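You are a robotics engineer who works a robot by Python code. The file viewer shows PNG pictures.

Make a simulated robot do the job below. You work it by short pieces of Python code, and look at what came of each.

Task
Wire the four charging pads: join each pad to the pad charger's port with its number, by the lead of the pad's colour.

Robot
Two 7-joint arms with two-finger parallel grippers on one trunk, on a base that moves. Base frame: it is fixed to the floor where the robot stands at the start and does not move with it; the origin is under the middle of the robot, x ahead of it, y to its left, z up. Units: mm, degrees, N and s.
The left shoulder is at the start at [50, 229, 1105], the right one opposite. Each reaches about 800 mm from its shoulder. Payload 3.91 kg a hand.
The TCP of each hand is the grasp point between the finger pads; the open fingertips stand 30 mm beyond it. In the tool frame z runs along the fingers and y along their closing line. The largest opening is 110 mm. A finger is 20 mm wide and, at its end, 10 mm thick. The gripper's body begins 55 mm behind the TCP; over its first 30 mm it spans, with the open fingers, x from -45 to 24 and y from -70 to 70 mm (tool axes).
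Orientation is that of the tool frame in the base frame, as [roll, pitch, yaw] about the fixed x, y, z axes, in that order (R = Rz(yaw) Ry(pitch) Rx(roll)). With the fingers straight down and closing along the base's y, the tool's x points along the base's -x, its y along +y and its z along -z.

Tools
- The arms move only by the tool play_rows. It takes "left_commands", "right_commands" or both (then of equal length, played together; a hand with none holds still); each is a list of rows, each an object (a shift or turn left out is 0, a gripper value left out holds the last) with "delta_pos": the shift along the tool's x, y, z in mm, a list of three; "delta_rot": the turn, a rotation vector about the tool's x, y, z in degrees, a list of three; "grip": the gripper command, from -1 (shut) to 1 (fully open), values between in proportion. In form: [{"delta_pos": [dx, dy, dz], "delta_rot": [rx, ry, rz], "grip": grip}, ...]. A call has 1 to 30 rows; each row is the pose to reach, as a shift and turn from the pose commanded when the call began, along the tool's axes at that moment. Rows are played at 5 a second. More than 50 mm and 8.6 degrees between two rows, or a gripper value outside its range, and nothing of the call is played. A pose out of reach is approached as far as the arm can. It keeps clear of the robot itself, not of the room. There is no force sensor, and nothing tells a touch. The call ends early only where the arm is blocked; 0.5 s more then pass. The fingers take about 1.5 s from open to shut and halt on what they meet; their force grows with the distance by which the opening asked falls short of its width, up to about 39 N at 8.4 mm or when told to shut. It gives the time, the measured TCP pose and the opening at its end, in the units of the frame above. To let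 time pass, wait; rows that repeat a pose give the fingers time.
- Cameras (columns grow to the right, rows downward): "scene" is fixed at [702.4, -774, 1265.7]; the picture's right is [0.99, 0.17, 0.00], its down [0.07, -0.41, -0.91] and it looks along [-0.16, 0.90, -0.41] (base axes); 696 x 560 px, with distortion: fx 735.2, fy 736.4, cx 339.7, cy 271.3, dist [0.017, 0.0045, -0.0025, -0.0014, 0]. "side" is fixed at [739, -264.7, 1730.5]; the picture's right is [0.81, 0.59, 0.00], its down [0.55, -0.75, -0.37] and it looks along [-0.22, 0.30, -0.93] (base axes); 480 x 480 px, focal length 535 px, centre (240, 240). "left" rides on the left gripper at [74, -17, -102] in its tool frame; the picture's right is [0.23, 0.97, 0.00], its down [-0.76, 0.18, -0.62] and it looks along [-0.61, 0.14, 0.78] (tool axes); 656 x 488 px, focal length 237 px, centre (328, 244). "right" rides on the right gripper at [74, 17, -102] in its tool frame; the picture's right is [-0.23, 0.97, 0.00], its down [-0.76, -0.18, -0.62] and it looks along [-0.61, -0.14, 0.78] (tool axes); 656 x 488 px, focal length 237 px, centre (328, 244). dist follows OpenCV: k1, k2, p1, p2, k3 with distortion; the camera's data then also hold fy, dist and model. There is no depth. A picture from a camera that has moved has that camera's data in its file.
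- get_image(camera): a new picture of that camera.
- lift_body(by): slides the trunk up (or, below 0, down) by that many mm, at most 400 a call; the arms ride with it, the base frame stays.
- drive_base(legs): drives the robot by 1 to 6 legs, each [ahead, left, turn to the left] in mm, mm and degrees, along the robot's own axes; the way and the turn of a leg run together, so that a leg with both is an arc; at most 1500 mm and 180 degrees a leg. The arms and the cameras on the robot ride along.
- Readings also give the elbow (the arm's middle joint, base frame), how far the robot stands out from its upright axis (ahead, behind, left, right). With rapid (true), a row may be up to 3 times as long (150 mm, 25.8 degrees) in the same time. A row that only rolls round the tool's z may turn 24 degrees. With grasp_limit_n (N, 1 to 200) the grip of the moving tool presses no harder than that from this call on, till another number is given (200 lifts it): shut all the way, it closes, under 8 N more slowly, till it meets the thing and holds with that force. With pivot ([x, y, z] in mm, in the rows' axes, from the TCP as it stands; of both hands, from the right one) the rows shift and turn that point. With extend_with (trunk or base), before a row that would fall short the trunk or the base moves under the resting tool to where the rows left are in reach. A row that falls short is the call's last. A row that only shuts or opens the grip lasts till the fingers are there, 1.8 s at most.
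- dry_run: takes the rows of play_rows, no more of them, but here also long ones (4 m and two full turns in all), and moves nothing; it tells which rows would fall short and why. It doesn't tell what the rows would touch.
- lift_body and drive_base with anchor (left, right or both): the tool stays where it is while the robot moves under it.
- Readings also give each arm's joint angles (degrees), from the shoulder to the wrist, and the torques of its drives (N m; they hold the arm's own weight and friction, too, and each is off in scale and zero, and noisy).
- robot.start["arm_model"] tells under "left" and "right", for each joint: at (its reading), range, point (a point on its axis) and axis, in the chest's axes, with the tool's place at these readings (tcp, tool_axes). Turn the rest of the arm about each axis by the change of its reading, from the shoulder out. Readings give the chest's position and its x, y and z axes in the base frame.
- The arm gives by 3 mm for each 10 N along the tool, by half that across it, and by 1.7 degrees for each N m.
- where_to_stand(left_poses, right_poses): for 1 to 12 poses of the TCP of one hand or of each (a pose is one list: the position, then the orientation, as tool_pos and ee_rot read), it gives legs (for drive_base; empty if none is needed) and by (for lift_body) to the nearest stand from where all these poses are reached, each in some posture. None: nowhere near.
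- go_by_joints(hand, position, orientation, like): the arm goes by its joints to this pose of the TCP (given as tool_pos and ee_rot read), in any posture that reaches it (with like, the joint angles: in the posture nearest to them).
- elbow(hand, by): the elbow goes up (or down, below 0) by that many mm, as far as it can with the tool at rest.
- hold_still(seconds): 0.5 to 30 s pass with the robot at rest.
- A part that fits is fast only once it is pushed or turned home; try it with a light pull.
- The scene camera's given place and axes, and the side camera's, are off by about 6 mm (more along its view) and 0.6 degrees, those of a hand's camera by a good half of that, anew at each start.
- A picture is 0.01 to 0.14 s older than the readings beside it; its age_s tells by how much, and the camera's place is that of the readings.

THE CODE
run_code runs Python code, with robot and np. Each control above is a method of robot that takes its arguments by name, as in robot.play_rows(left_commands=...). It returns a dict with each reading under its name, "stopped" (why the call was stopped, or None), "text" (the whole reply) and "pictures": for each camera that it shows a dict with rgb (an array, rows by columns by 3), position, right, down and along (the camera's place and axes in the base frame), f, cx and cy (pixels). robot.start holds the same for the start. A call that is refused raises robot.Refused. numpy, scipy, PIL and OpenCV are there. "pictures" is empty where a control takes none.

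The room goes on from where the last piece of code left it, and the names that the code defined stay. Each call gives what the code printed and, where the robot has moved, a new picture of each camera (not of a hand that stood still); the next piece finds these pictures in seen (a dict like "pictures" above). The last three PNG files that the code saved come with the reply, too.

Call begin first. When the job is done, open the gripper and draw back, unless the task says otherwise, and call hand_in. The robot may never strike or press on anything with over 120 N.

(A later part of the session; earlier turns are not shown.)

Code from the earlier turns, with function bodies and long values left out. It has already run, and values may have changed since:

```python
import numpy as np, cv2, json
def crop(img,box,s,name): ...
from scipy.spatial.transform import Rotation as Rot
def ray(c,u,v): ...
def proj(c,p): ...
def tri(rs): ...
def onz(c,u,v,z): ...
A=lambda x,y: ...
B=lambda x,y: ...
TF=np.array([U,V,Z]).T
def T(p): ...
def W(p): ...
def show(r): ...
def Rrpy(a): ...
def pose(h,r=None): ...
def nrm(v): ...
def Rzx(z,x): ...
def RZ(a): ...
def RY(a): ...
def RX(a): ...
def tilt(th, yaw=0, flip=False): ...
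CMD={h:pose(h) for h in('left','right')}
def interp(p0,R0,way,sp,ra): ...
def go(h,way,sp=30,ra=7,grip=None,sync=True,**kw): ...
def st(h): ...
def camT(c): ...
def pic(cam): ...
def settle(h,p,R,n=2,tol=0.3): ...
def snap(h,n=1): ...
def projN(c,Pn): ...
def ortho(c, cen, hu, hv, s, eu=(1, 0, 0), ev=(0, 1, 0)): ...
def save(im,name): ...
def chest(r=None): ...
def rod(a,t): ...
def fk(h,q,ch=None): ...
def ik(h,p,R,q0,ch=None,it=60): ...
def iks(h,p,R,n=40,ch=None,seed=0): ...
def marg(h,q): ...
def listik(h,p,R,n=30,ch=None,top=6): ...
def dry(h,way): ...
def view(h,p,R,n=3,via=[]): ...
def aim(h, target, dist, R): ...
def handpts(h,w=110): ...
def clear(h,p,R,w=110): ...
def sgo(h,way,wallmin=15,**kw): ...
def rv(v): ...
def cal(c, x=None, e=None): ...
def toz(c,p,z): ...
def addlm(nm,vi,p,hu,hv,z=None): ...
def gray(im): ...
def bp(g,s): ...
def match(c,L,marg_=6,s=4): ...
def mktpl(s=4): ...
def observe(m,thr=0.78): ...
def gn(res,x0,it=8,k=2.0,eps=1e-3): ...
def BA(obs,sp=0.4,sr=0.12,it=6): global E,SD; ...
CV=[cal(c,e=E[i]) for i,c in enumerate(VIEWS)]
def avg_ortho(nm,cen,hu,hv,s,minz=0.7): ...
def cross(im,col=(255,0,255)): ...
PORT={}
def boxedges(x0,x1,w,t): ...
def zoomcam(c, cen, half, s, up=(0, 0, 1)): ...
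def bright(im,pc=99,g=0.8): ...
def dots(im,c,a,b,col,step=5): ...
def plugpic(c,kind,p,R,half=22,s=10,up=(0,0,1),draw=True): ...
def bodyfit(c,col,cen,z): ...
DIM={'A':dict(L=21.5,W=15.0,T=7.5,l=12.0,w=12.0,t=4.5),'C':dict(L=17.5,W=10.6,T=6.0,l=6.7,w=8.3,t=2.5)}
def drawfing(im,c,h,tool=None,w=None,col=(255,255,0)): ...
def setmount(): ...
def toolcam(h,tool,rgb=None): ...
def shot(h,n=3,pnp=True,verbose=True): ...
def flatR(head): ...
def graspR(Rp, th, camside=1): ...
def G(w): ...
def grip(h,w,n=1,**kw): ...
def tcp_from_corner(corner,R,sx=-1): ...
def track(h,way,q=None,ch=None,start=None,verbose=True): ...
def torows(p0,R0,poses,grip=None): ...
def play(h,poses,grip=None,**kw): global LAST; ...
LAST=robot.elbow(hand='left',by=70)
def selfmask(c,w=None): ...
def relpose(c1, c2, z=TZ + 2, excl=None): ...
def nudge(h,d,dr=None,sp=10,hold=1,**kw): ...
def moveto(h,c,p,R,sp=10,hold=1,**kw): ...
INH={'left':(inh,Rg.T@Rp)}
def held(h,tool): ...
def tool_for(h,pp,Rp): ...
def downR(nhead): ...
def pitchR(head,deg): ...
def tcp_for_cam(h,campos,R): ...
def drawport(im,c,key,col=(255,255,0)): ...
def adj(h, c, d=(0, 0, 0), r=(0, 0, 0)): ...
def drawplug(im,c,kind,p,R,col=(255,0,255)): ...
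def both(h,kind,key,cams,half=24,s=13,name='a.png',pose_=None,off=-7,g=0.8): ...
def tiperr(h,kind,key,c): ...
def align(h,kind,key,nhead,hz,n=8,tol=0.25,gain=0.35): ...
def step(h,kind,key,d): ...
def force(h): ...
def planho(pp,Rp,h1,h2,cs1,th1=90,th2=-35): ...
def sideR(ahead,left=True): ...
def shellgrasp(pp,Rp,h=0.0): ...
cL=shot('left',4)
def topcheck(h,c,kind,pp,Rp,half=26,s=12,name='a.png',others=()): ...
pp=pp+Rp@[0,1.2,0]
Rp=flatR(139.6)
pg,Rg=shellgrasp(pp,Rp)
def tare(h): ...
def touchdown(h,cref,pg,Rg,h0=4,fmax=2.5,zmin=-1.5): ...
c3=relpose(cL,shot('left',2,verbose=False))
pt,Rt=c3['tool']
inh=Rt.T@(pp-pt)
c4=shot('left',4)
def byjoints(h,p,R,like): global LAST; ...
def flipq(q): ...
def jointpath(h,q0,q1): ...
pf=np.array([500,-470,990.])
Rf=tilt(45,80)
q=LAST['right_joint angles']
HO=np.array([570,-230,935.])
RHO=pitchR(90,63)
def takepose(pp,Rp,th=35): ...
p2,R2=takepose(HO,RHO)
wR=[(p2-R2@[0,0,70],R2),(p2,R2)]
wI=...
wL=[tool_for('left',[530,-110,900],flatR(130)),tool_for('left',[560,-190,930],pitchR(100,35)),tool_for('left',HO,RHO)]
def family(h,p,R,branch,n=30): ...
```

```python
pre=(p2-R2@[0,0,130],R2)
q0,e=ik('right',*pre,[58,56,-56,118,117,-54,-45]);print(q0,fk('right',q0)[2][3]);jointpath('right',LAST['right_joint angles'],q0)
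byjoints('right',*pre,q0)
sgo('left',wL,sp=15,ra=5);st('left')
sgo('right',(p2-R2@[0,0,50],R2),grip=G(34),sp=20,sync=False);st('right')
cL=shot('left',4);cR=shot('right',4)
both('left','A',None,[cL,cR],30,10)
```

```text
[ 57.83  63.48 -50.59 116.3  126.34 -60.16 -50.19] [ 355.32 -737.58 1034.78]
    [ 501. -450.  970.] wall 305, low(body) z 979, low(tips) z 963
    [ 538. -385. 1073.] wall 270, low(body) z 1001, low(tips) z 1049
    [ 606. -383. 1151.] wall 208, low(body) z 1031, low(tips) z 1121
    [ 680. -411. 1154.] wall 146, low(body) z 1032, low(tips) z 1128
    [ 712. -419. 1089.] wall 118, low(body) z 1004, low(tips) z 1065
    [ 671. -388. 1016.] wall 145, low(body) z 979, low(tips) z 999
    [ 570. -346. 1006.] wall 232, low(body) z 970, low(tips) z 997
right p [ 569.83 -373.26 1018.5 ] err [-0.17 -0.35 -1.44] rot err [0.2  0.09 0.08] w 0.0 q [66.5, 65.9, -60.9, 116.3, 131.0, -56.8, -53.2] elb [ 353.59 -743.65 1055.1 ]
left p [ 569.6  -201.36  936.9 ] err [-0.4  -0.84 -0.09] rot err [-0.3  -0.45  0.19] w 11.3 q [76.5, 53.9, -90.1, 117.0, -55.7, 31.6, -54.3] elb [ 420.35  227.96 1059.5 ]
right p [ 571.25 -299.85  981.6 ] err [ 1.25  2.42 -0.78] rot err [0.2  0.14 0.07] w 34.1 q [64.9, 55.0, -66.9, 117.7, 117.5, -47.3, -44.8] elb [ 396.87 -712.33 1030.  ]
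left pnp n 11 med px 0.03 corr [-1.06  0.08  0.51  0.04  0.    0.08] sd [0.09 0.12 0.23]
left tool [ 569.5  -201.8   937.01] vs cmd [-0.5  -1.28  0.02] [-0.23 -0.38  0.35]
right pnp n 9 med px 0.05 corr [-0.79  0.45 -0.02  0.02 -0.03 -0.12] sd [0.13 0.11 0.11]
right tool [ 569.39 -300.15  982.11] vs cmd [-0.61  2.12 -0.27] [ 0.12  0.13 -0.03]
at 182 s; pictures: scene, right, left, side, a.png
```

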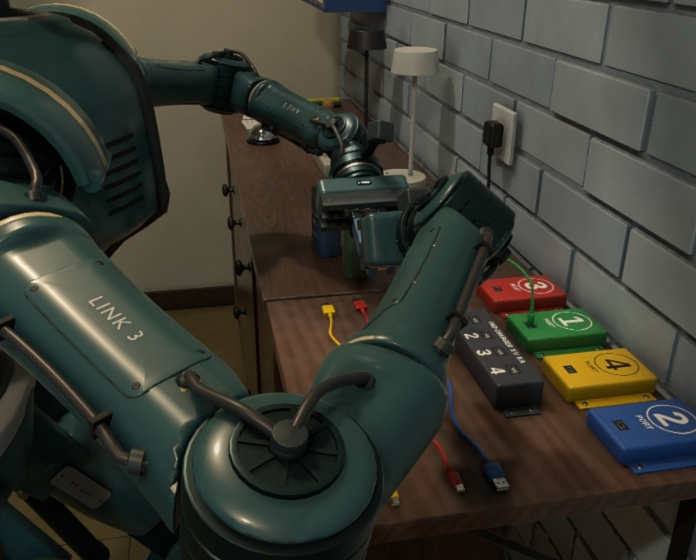

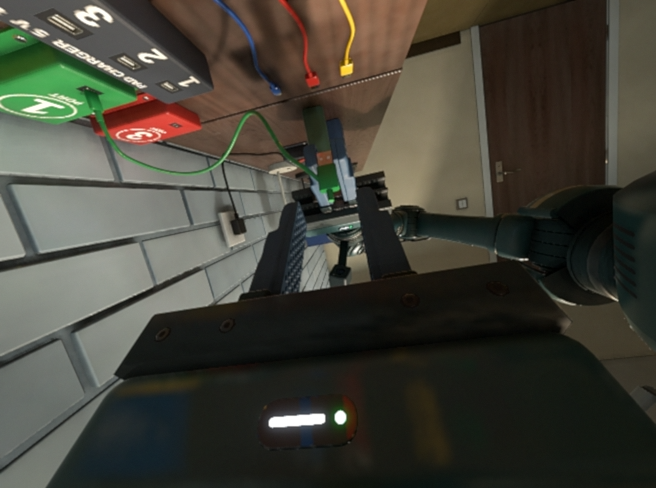

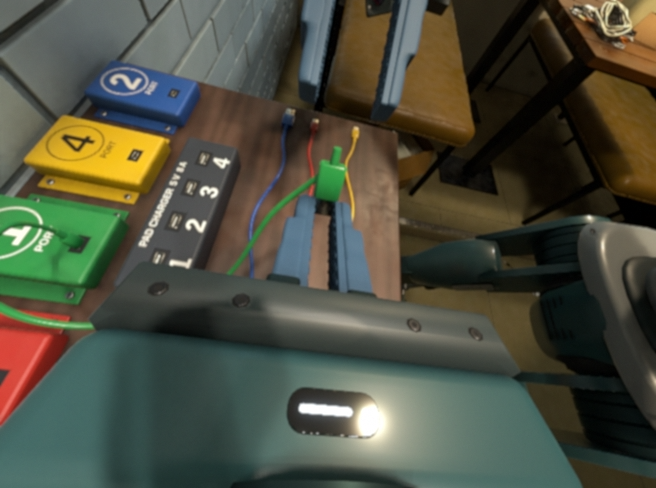

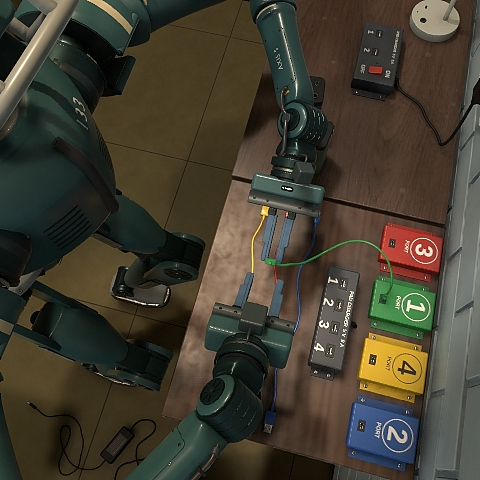

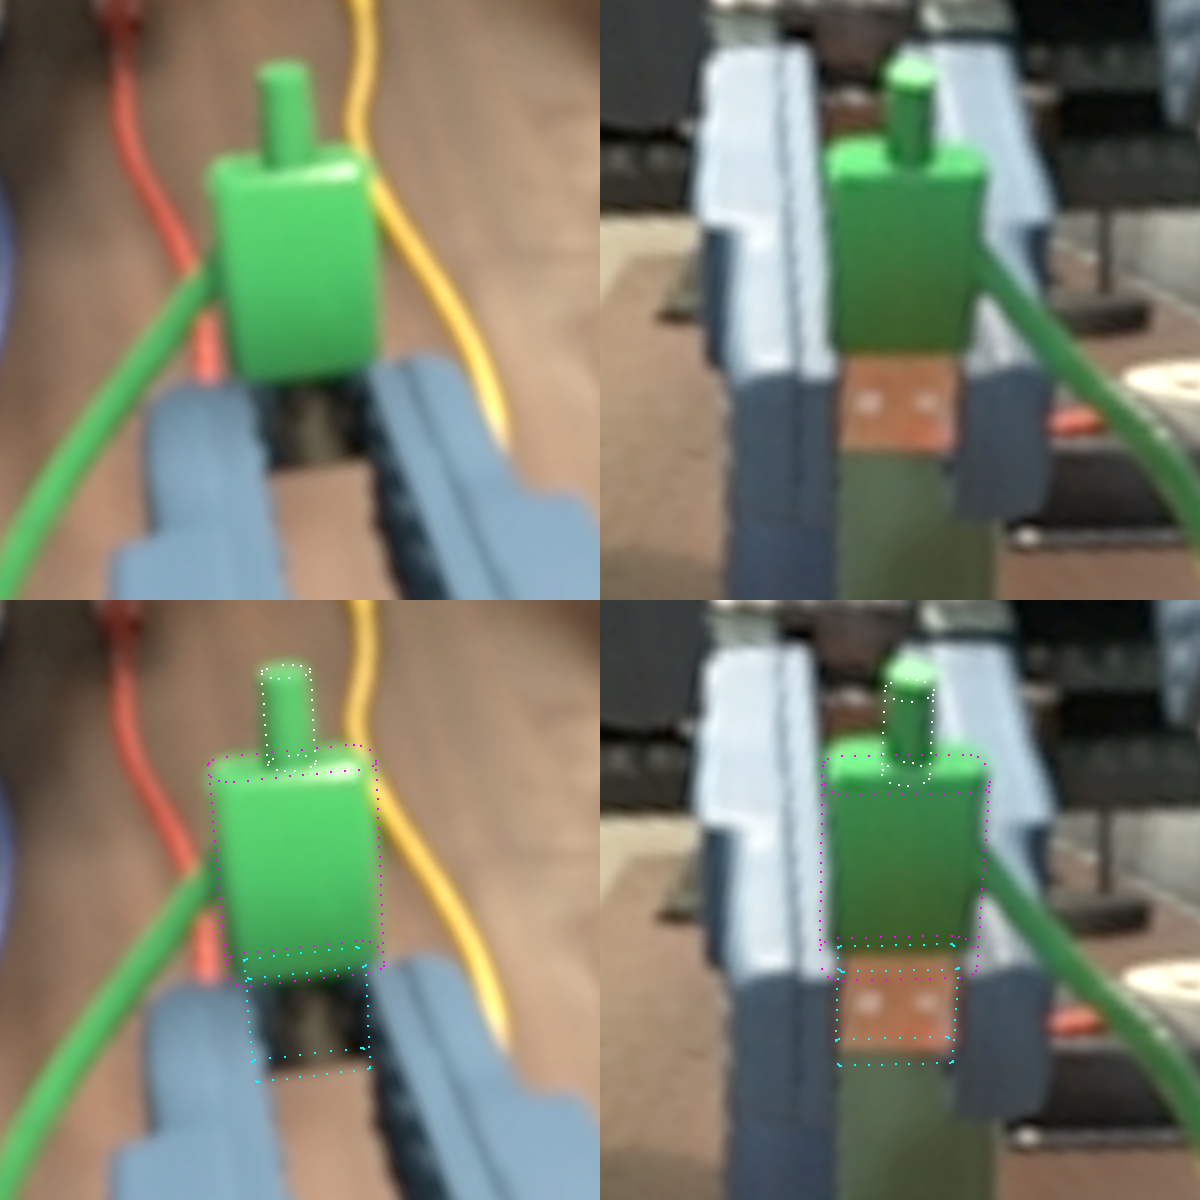

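```python
def cablepts(c,col):
    hsv=cv2.cvtColor(c['rgb'],cv2.COLOR_RGB2HSV);lo,hi={'G':(50,80),'Y':(18,30),'B':(103,118),'R':(-5,5)}[col]
    hh=hsv[...,0].astype(int);hh=np.where(hh>170,hh-180,hh)
    return (hh>=lo)&(hh<=hi)&(hsv[...,1]>120)&(hsv[...,2]>45)
HO=np.array([545,-225,860.]);RHO=pitchR(90,63)
sgo('right',(p2-R2@[0,0,90],R2),sync=False)
print(clear('left',*tool_for('left',HO,RHO),12))
track('left',[tool_for('left',HO,RHO),tool_for('left',HO,pitchR(55,65))])
sgo('left',tool_for('left',HO,RHO),sp=12,sync=False);st('left')
cL=shot('left',3);cR=shot('right',3)
both('left','A',None,[cL,cR,shot('side')],50,4.4)
```

```text
wall 257, low(body) z 847, low(tips) z 839
   [ 66.  54. -93. 116. -58.  27. -64.] e 0.0 elbow [ 408.  230. 1025.]
   [ 65.  37. -84.  88. -42.  70. -92.] e 0.0 elbow [ 465.  161. 1000.]
  worst (26.684818314400644, array([ 73.,  54., -91., 117., -57.,  30., -57.]))
left p [ 543.52 -195.9   862.8 ] err [-1.48 -0.38  0.81] rot err [-0.3  -0.31  0.02] w 11.3 q [67.4, 54.5, -93.9, 116.8, -56.4, 26.0, -64.6] elb [ 408.97  230.42 1027.4 ]
left pnp n 10 med px 0.04 corr [-0.45 -0.77  0.27 -0.04 -0.03 -0.05] sd [0.1  0.08 0.16]
left tool [ 543.24 -196.84  861.98] vs cmd [-1.76 -1.33 -0.  ] [-0.34 -0.27 -0.1 ]
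right pnp n 11 med px 0.04 corr [-0.39  1.52  0.33 -0.03 -0.04 -0.06] sd [0.14 0.11 0.13]
right tool [ 569.41 -336.46 1001.27] vs cmd [-0.59  1.13  0.11] [ 0.11  0.05 -0.09]
at 185 s; pictures: scene, right, left, side, a.png
```

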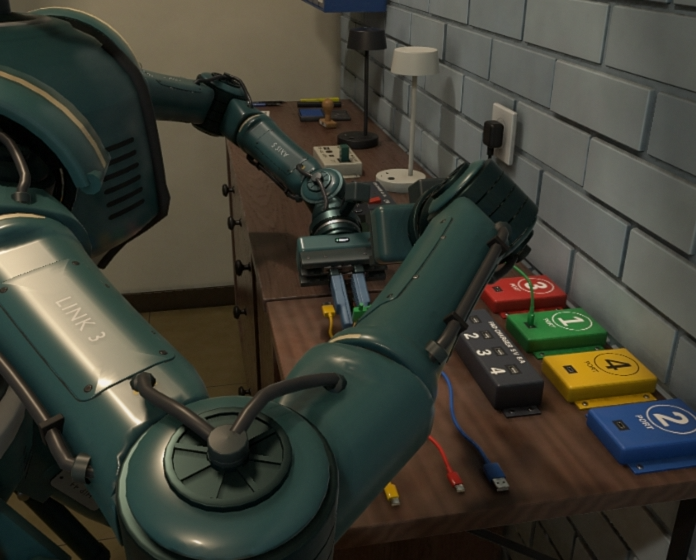

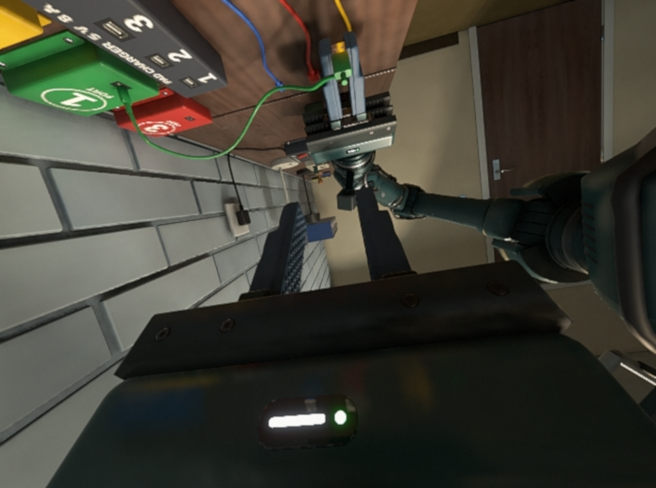

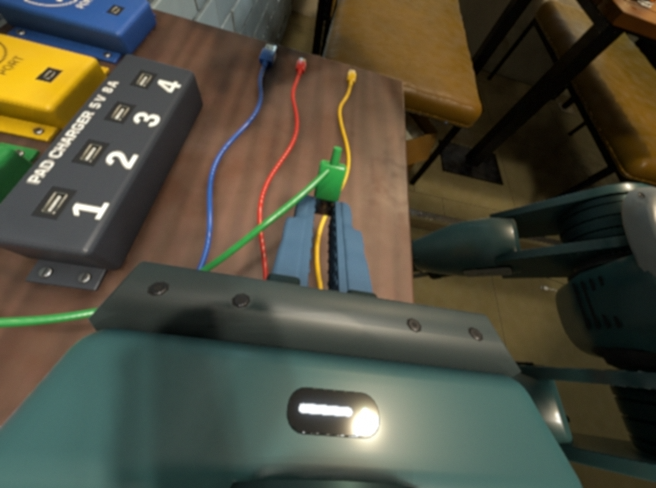

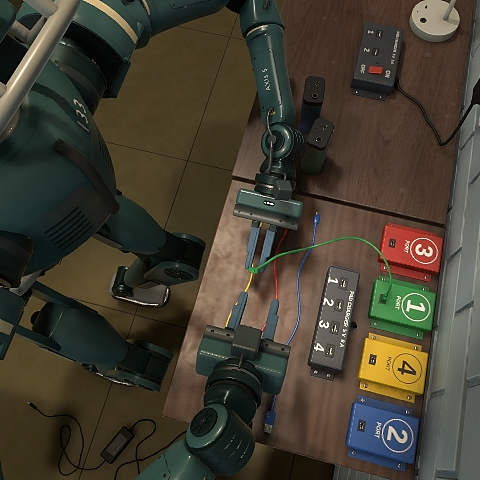

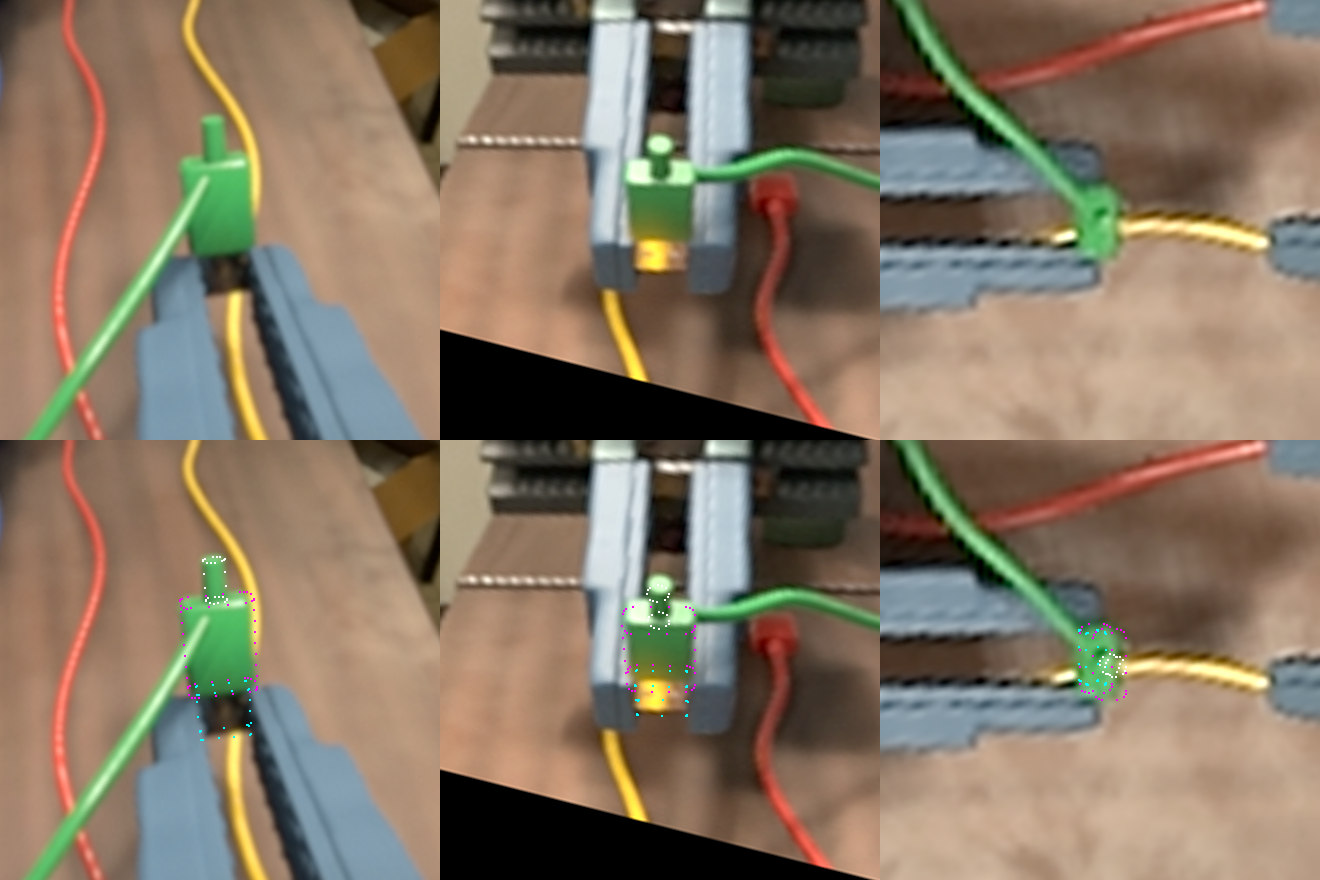

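```python
HO=np.array([550,-225,862.]);RHO=pitchR(60,68)
sgo('left',tool_for('left',HO,RHO),sp=12,ra=4,sync=False);st('left')
p2,R2=takepose(HO,RHO);print(clear('right',p2,R2,30))
sgo('right',[(p2-R2@[0,0,90]+[0,0,30],R2),(p2-R2@[0,0,30],R2)],sp=15,sync=False,grip=G(30));st('right')
cL=shot('left',4);cR=shot('right',4);cS=shot('side',4);cC=shot('scene',4)
both('left','A',None,[cL,cR,cS],27,8,off=-10)
```

```text
left p [ 563.67 -198.96  862.5 ] err [-1.11  0.45  1.09] rot err [-0.5  -0.27  0.31] w 11.3 q [63.3, 39.6, -82.8, 90.0, -40.1, 66.2, -92.0] elb [452.83 173.52 990.3 ]
wall 285, low(body) z 850, low(tips) z 864
NOT MOVED: right hand would fall short: row 2 (row 2: joint 4 at its end (1 is at the shoulder); short by 16.0 mm and 6.0 degrees; another posture of the arm reaches the last pose; with extend_with the robot looks for a place from which the rows are in reach)
right p [ 569.65 -337.07 1001.1 ] err [-0.35  0.52 -0.06] rot err [ 0.1   0.09 -0.02] w 34.1 q [66.8, 60.9, -64.8, 117.6, 125.0, -51.4, -49.1] elb [ 376.22 -728.91 1045.4 ]
left pnp n 4 med px 0.05 corr [-1.2  -0.8   0.    0.04 -0.02 -0.03] sd [0.14 0.14 0.28]
left tool [ 563.05 -200.7   861.99] vs cmd [-1.73 -1.29  0.58] [-0.4  -0.32  0.23]
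right pnp n 11 med px 0.03 corr [-0.51  1.5   0.45 -0.05 -0.05 -0.07] sd [0.14 0.11 0.13]
right tool [ 569.38 -336.35 1001.22] vs cmd [-0.62  1.25  0.06] [ 0.09  0.06 -0.09]
at 187 s; pictures: scene, left, side, a.png
```

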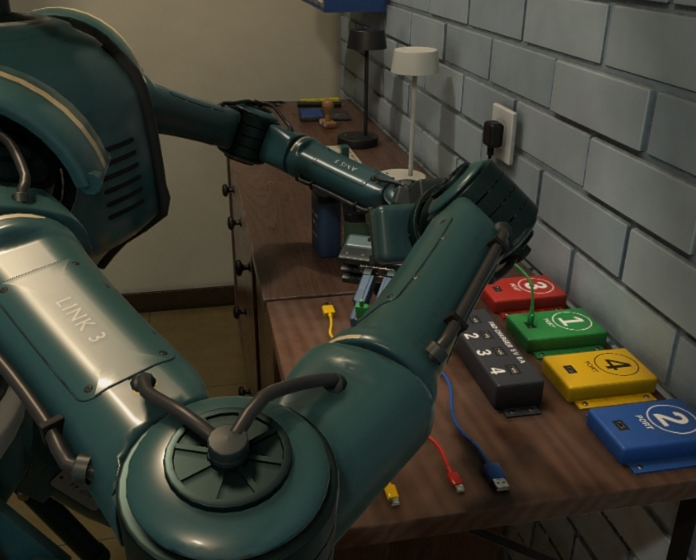

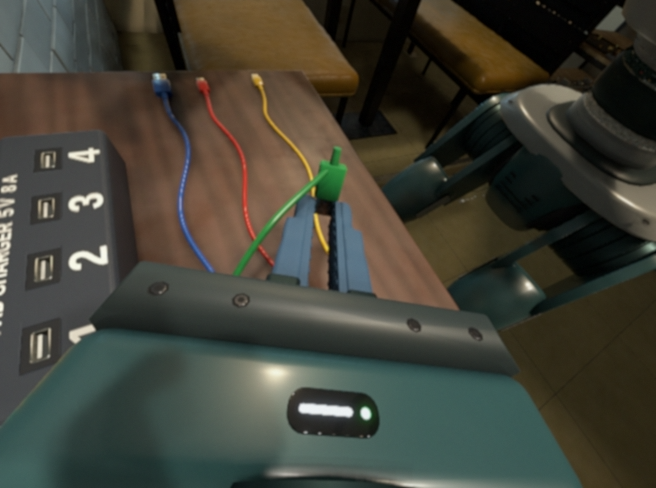

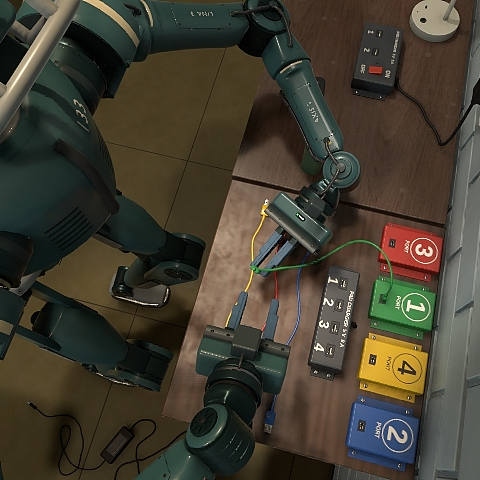

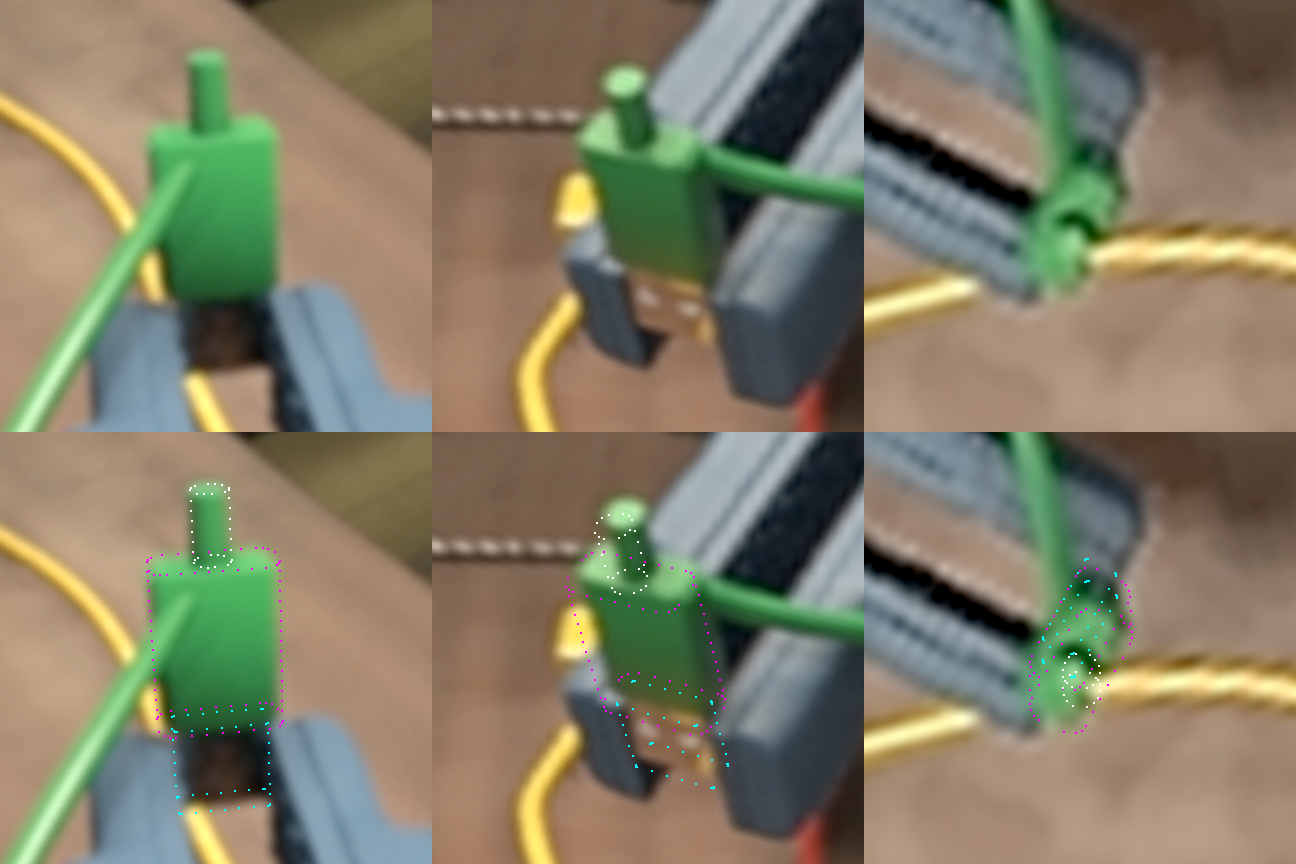

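```python
LAST=robot.elbow(hand='left',by=80);st('left')
sc0,sd0=CV[-2],CV[-1]
for nm,a,b in[('green top',(321,133),(356,206)),('blue top',(313,90),(327,189))]:
    print(nm,tri([ray(sd0,*a),ray(sc0,*b)]))
cS=shot('side',4);cC=shot('scene',4)
save(np.hstack([zoomcam(c,[580,90,860],110,1.6)['rgb'] for c in(sd0,cS,sc0,cC)]),'a.png')
for d,up in((40,40),(30,0),(0,0)):
    q,e=ik('right',p2-R2@[0,0,d]+[0,0,up],R2,LAST['right_joint angles']);print(d,q,e)
track('right',[(p2-R2@[0,0,30]+[25,0,50],R2),(p2-R2@[0,0,25],R2),(p2,R2)]+wI)
```

```text
left p [ 563.67 -198.96  862.8 ] err [-1.11  0.45  1.39] rot err [-0.31 -0.34  0.21] w 11.3 q [86.4, 36.6, -116.1, 90.1, -12.6, 57.7, -110.9] elb [ 487.54  159.59 1073.4 ]
green top (array([599.44,  39.12, 908.08]), [1.19, 1.19])
blue top (array([568.9 , 125.24, 909.52]), [1.2, 1.2])
40 [ 65.98  55.13 -77.86 143.    45.51 -45.99  36.51] 2.8552966806133275
30 [ 55.62  52.68 -77.78 139.47  36.72 -43.86  34.07] 0.0001254897993705421
0 [ 53.45  46.85 -77.89 134.64  33.89 -44.72  33.73] 0.00024637892635543453
   [ 69.  52. -79. 137.  50. -44.  33.] e 0.0 elbow [ 413. -701. 1033.]
   [ 59.  52. -82. 139.  35. -43.  37.] e 0.0 elbow [ 398. -700.  998.]
   [ 58.  47. -82. 135.  32. -43.  37.] e 0.0 elbow [ 411. -682.  984.]
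   [ 86.  34. -82. 115.  77. -64.  22.] e 0.0 elbow [ 487. -627. 1084.]
   [ 86.  10. -88.  99.  51. -91.  88.] e 0.0 elbow [ 529. -504. 1080.]
   [ 80.   9. -93.  93.  45. -84.  87.] e 0.0 elbow [ 526. -498. 1047.]
  worst (5.304936215624593, array([ 59.,  52., -82., 139.,  35., -43.,  37.]))
at 188 s; pictures: scene, side, a.png
```

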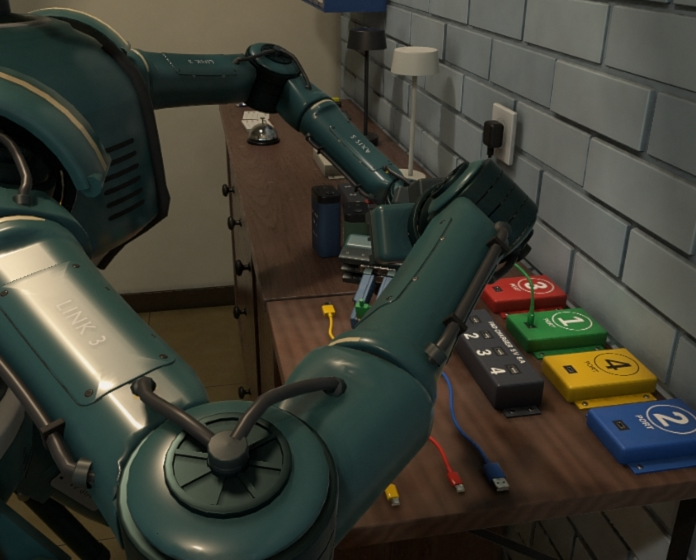

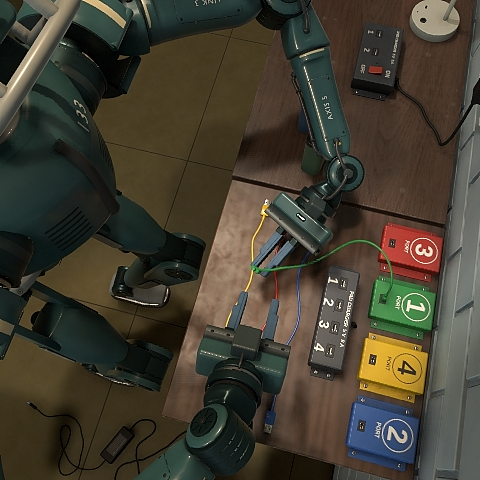

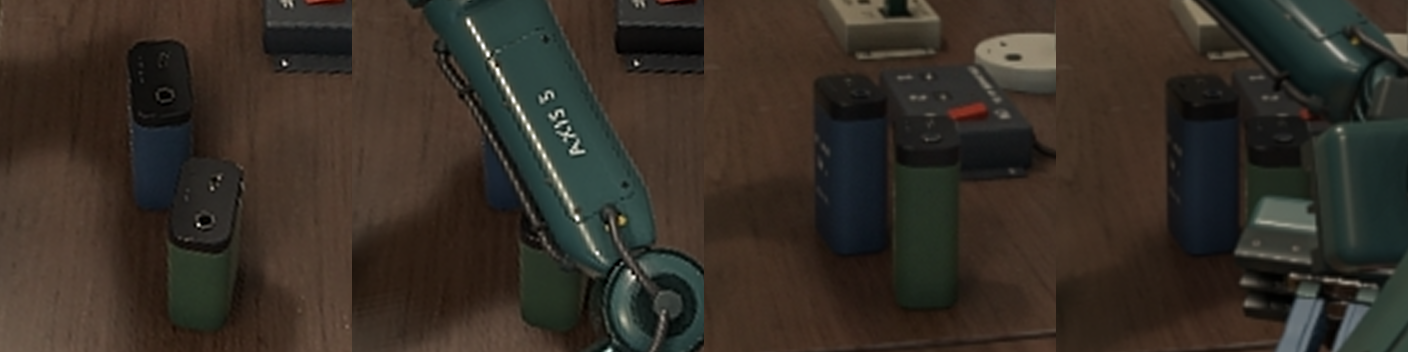

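```python
BANKS=[np.array([599.4,39,909]),np.array([569,125,909])]
def bankclear(h,q,w=40):
    p,R,pts,_=fk(h,q);sph=[(pts[1]+(pts[3]-pts[1])*t,62) for t in np.linspace(0,1,6)]+[(pts[3]+(pts[5]-pts[3])*t,60-12*t) for t in np.linspace(0,1,9)]
    sph+=[(p+R@a[:3],max(a[3],5)) for a in handpts(h,w)]
    m=1e9
    for b in BANKS:
        for c_,r in sph:
            d=np.array([max(abs(c_[0]-b[0])-15,0),max(abs(c_[1]-b[1])-26,0),max(c_[2]-b[2],0)]);m=min(m,np.linalg.norm(d)-r)
    return m
_sgo=sgo
def sgo(h,way,**kw):
    if isinstance(way,tuple): way=[way]
    q=np.array(LAST[h+'_joint angles']);m=1e9;lo=1e9
    for p,R in interp(*pose(h),way,30,8):
        q,e=ik(h,p,R,q);m=min(m,bankclear(h,q));lo=min(lo,fk(h,q)[2][3][2])
    if m<12 or lo<890: print('NOT MOVED: bank clearance %.0f, lowest elbow %.0f'%(m,lo));return False
    return _sgo(h,way,**kw)
print(bankclear('left',LAST['left_joint angles']),bankclear('left',[63.3,39.6,-82.8,90.0,-40.1,66.2,-92.0]))
def adjp(h,da=0,dy=0,dn=0,pitch=0,yaw=0,roll=0):
    p,R=INH[h];INH[h]=(p+R@[da,dy,dn],R@rv([roll,pitch,yaw]))
adjp('left',dn=0.7,pitch=2)
HO=np.array([570,-232,870.]);RHO=pitchR(58,70)
sgo('left',tool_for('left',HO,RHO),sp=12,ra=4,sync=False);st('left')
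p2,R2=takepose(HO,RHO)
sgo('right',[(p2-R2@[0,0,35]+[20,-10,50],R2),(p2-R2@[0,0,25],R2)],sp=15,sync=False,grip=G(28));st('right')
cL=shot('left',4);cR=shot('right',4);cS=shot('side',4)
both('left','A',None,[cL,cR,cS],27,8,off=-10)
```

```text
6.742364851493917 -13.136919139583476
left p [ 585.07 -209.04  870.2 ] err [-0.24 -1.55  1.05] rot err [-0.47 -0.19  0.42] w 11.3 q [86.2, 32.6, -114.5, 83.6, -12.3, 62.4, -110.2] elb [ 493.12  140.17 1076.1 ]
right p [ 546.03 -271.04  912.9 ] err [ 0.14 -0.47  1.4 ] rot err [-0.23  0.01  0.04] w 28.0 q [60.9, 51.1, -79.1, 136.5, 40.7, -45.8, 34.8] elb [ 406.22 -696.43 1004.  ]
left pnp n 8 med px 0.02 corr [-1.04 -0.61 -0.58 -0.01  0.02  0.03] sd [0.1  0.08 0.19]
left tool [ 583.49 -210.59  869.05] vs cmd [-1.82 -3.1  -0.09] [-0.46 -0.24  0.42]
right tool [ 545.87 -270.92  912.36] vs cmd [-0.02 -0.35  0.86] [-0.22  0.01  0.05]
at 192 s; pictures: scene, right, left, side, a.png
```

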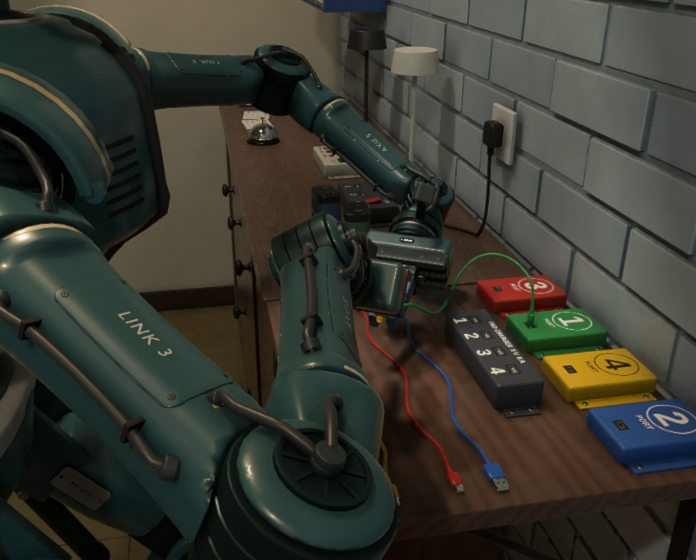

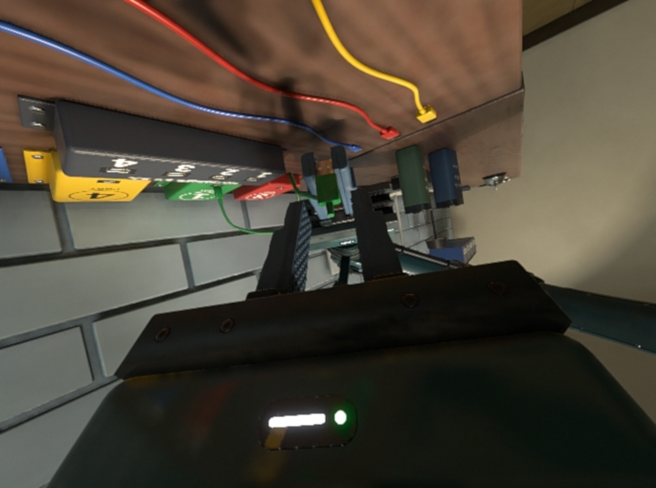

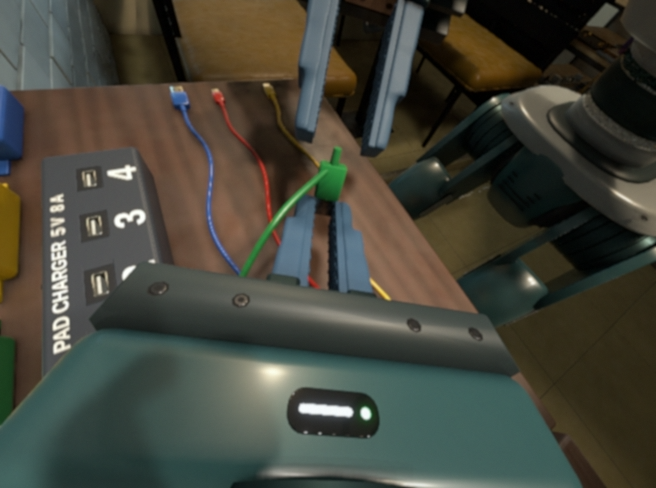

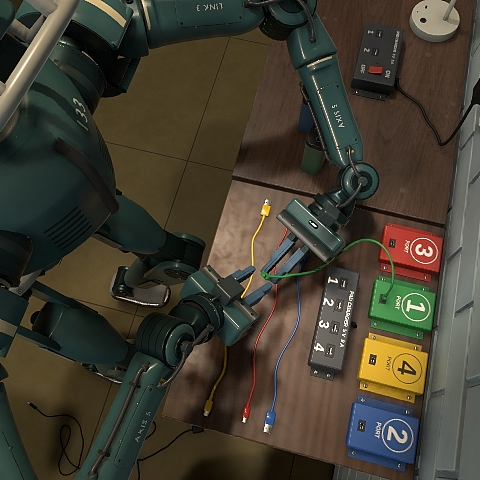

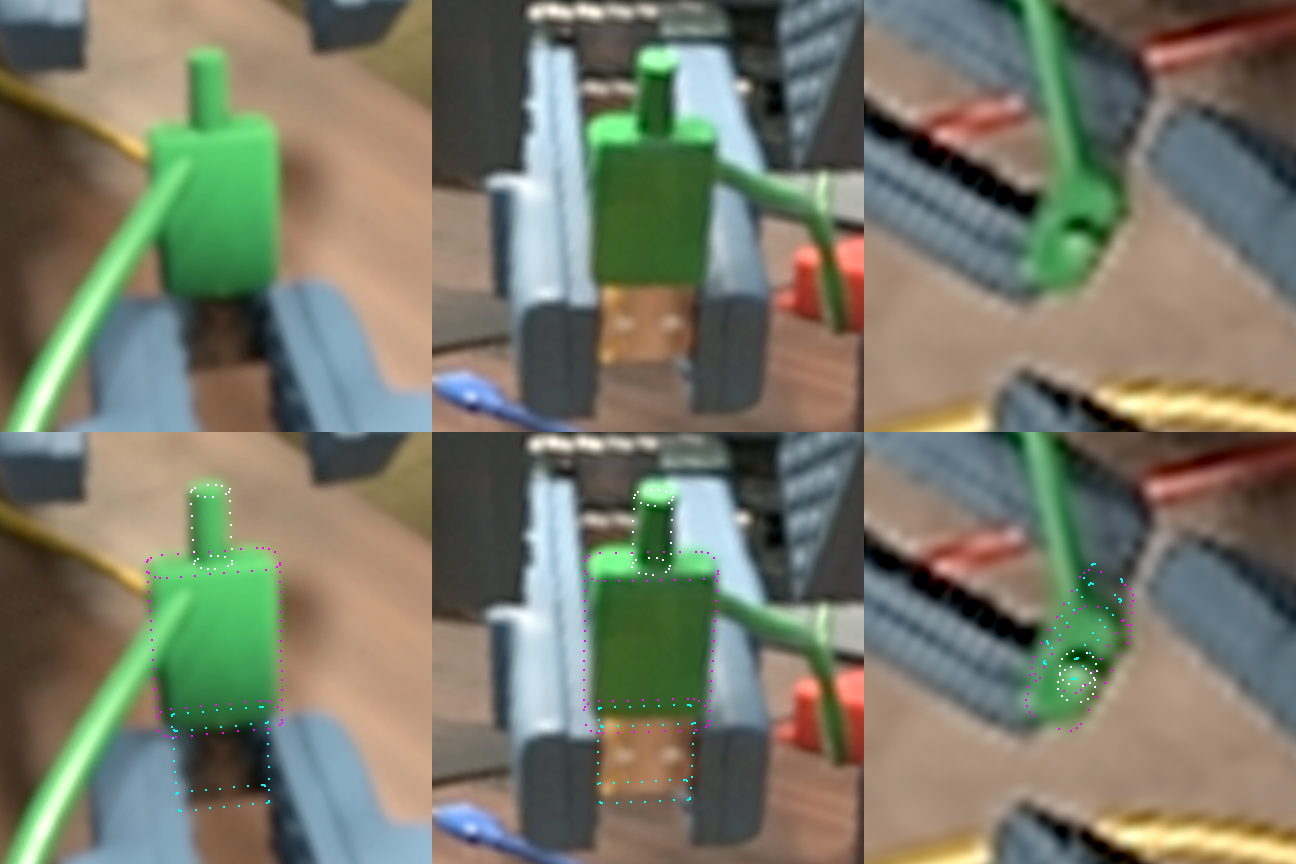

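```python
def takepose(pp,Rp,th=35):
    R2=graspR(Rp,-th,1);return pp+Rp@[-9.0,0,0.8]-R2@[0,0,30],R2
pp,Rp=held('left',cL['tool']);p2,R2=takepose(pp,Rp)
grip('right',24)
moveto('right',cR,p2-R2@[0,0,8],R2,sp=6)
cR=shot('right',3);moveto('right',cR,p2,R2,sp=4)
cL=shot('left',4);cR=shot('right',4);cS=shot('side',4)
pp,Rp=held('left',cL['tool']);print('tip centre in plug frame',Rp.T@(cR['tool'][0]+cR['tool'][1]@[0,0,30]-pp))
def hopic(h2,c2,kind,pp,Rp,cams,half=27,s=8,name='a.png'):
    top=[];bot=[]
    for c in cams:
        z=zoomcam(c,pp+Rp@[-10,0,0],half,s);im=bright(z['rgb'],99.5,.7);top.append(im.copy());drawplug(im,z,kind,pp,Rp);drawfing(im,z,h2,c2['tool']);bot.append(im)
    save(np.vstack([np.hstack(top),np.hstack(bot)]),name)
hopic('right',cR,'A',pp,Rp,[cL,cR,cS])
```

```text
right tool [ 550.3  -264.36  900.11] vs cmd [-0.43 -1.26  0.25] [ 0.04  0.29 -0.27]
left pnp n 8 med px 0.03 corr [-1.16 -0.66 -0.53 -0.01  0.02  0.02] sd [0.1  0.08 0.19]
left tool [ 583.49 -210.57  868.94] vs cmd [-1.82 -3.08 -0.21] [-0.45 -0.24  0.42]
right tool [ 554.31 -256.72  894.92] vs cmd [-0.27 -0.07 -0.93] [ 0.22 -0.02 -0.1 ]
tip centre in plug frame [-7.73  0.51  1.59]
at 194 s; pictures: scene, right, side, a.png
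```

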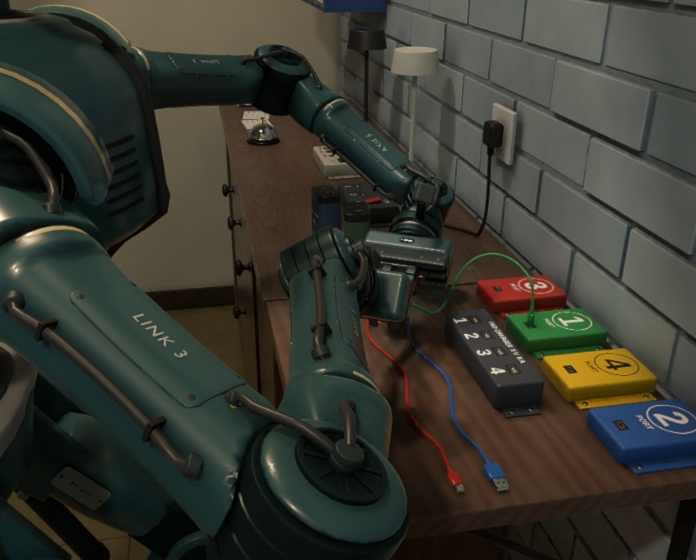

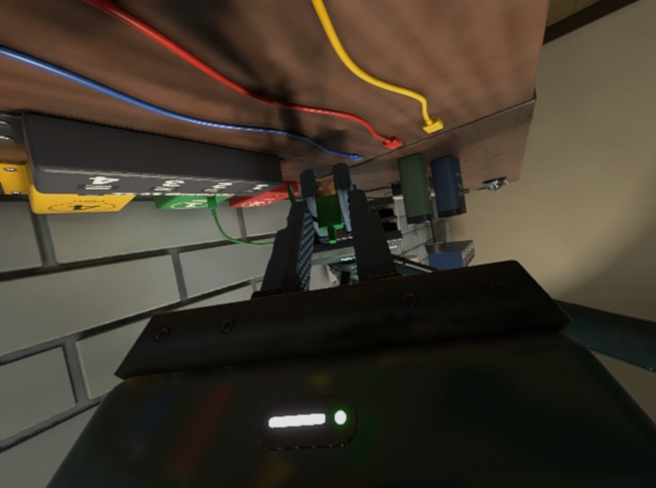

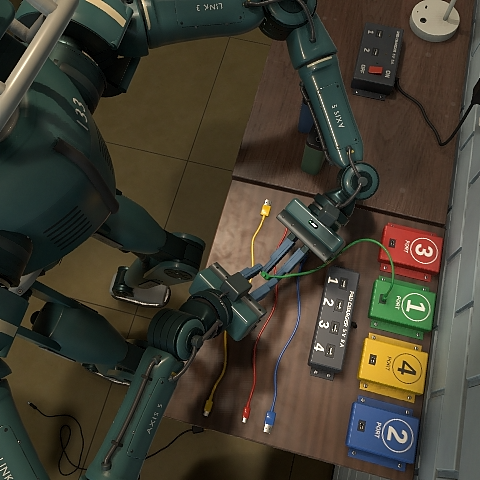

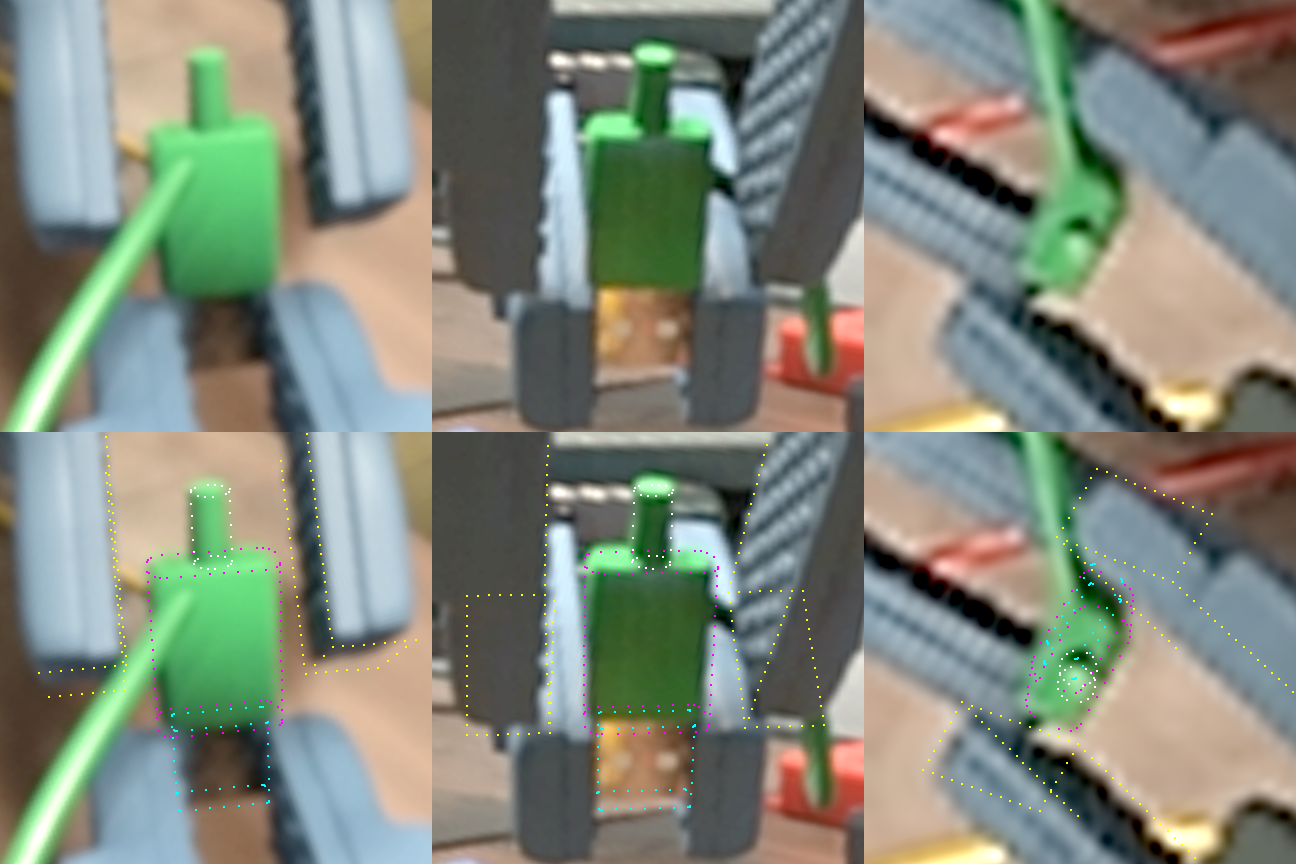

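```python
nudge('right',Rp@[-0.6,-0.4,-0.4])
grip('right',19);grip('right',0,2);print('right',LAST['right_width'])
cL=shot('left',3);cR=shot('right',3)
pp,Rp=held('left',cL['tool']);pt,Rt=cR['tool'];inh=Rt.T@(pp-pt);print(inh);inh[1]=0
INH['right']=(inh,R2.T@Rp)
grip('left',26,2);print('right',LAST['right_width'])
nudge('left',CMD['left'][1]@[0,0,-25],sp=6)
cL=shot('left',3);cR=shot('right',3);cS=shot('side',3)
both('right','A',None,[cR,cL,cS],27,8,off=-6)
```

```text
right 14.5
left pnp n 8 med px 0.03 corr [-1.04 -0.64 -0.59 -0.01  0.02  0.03] sd [0.1  0.08 0.19]
left tool [ 583.2  -210.47  868.94] vs cmd [-2.11 -2.97 -0.21] [-0.45 -0.23  0.33]
right tool [ 554.42 -257.52  896.19] vs cmd [-0.2  -0.17 -0.09] [ 0.13  0.02 -0.21]
[ 6.42  0.43 36.59]
right 14.5
left pnp n 9 med px 0.04 corr [-0.61 -0.24 -0.29 -0.09  0.03  0.07] sd [0.1  0.11 0.22]
left tool [ 596.49 -189.66  879.96] vs cmd [-1.1  -1.82  1.44] [-0.4  -0.32  0.39]
right tool [ 554.12 -257.28  896.22] vs cmd [-0.49  0.08 -0.06] [ 0.22  0.06 -0.04]
at 198 s; pictures: scene, right, left, side, a.png
```

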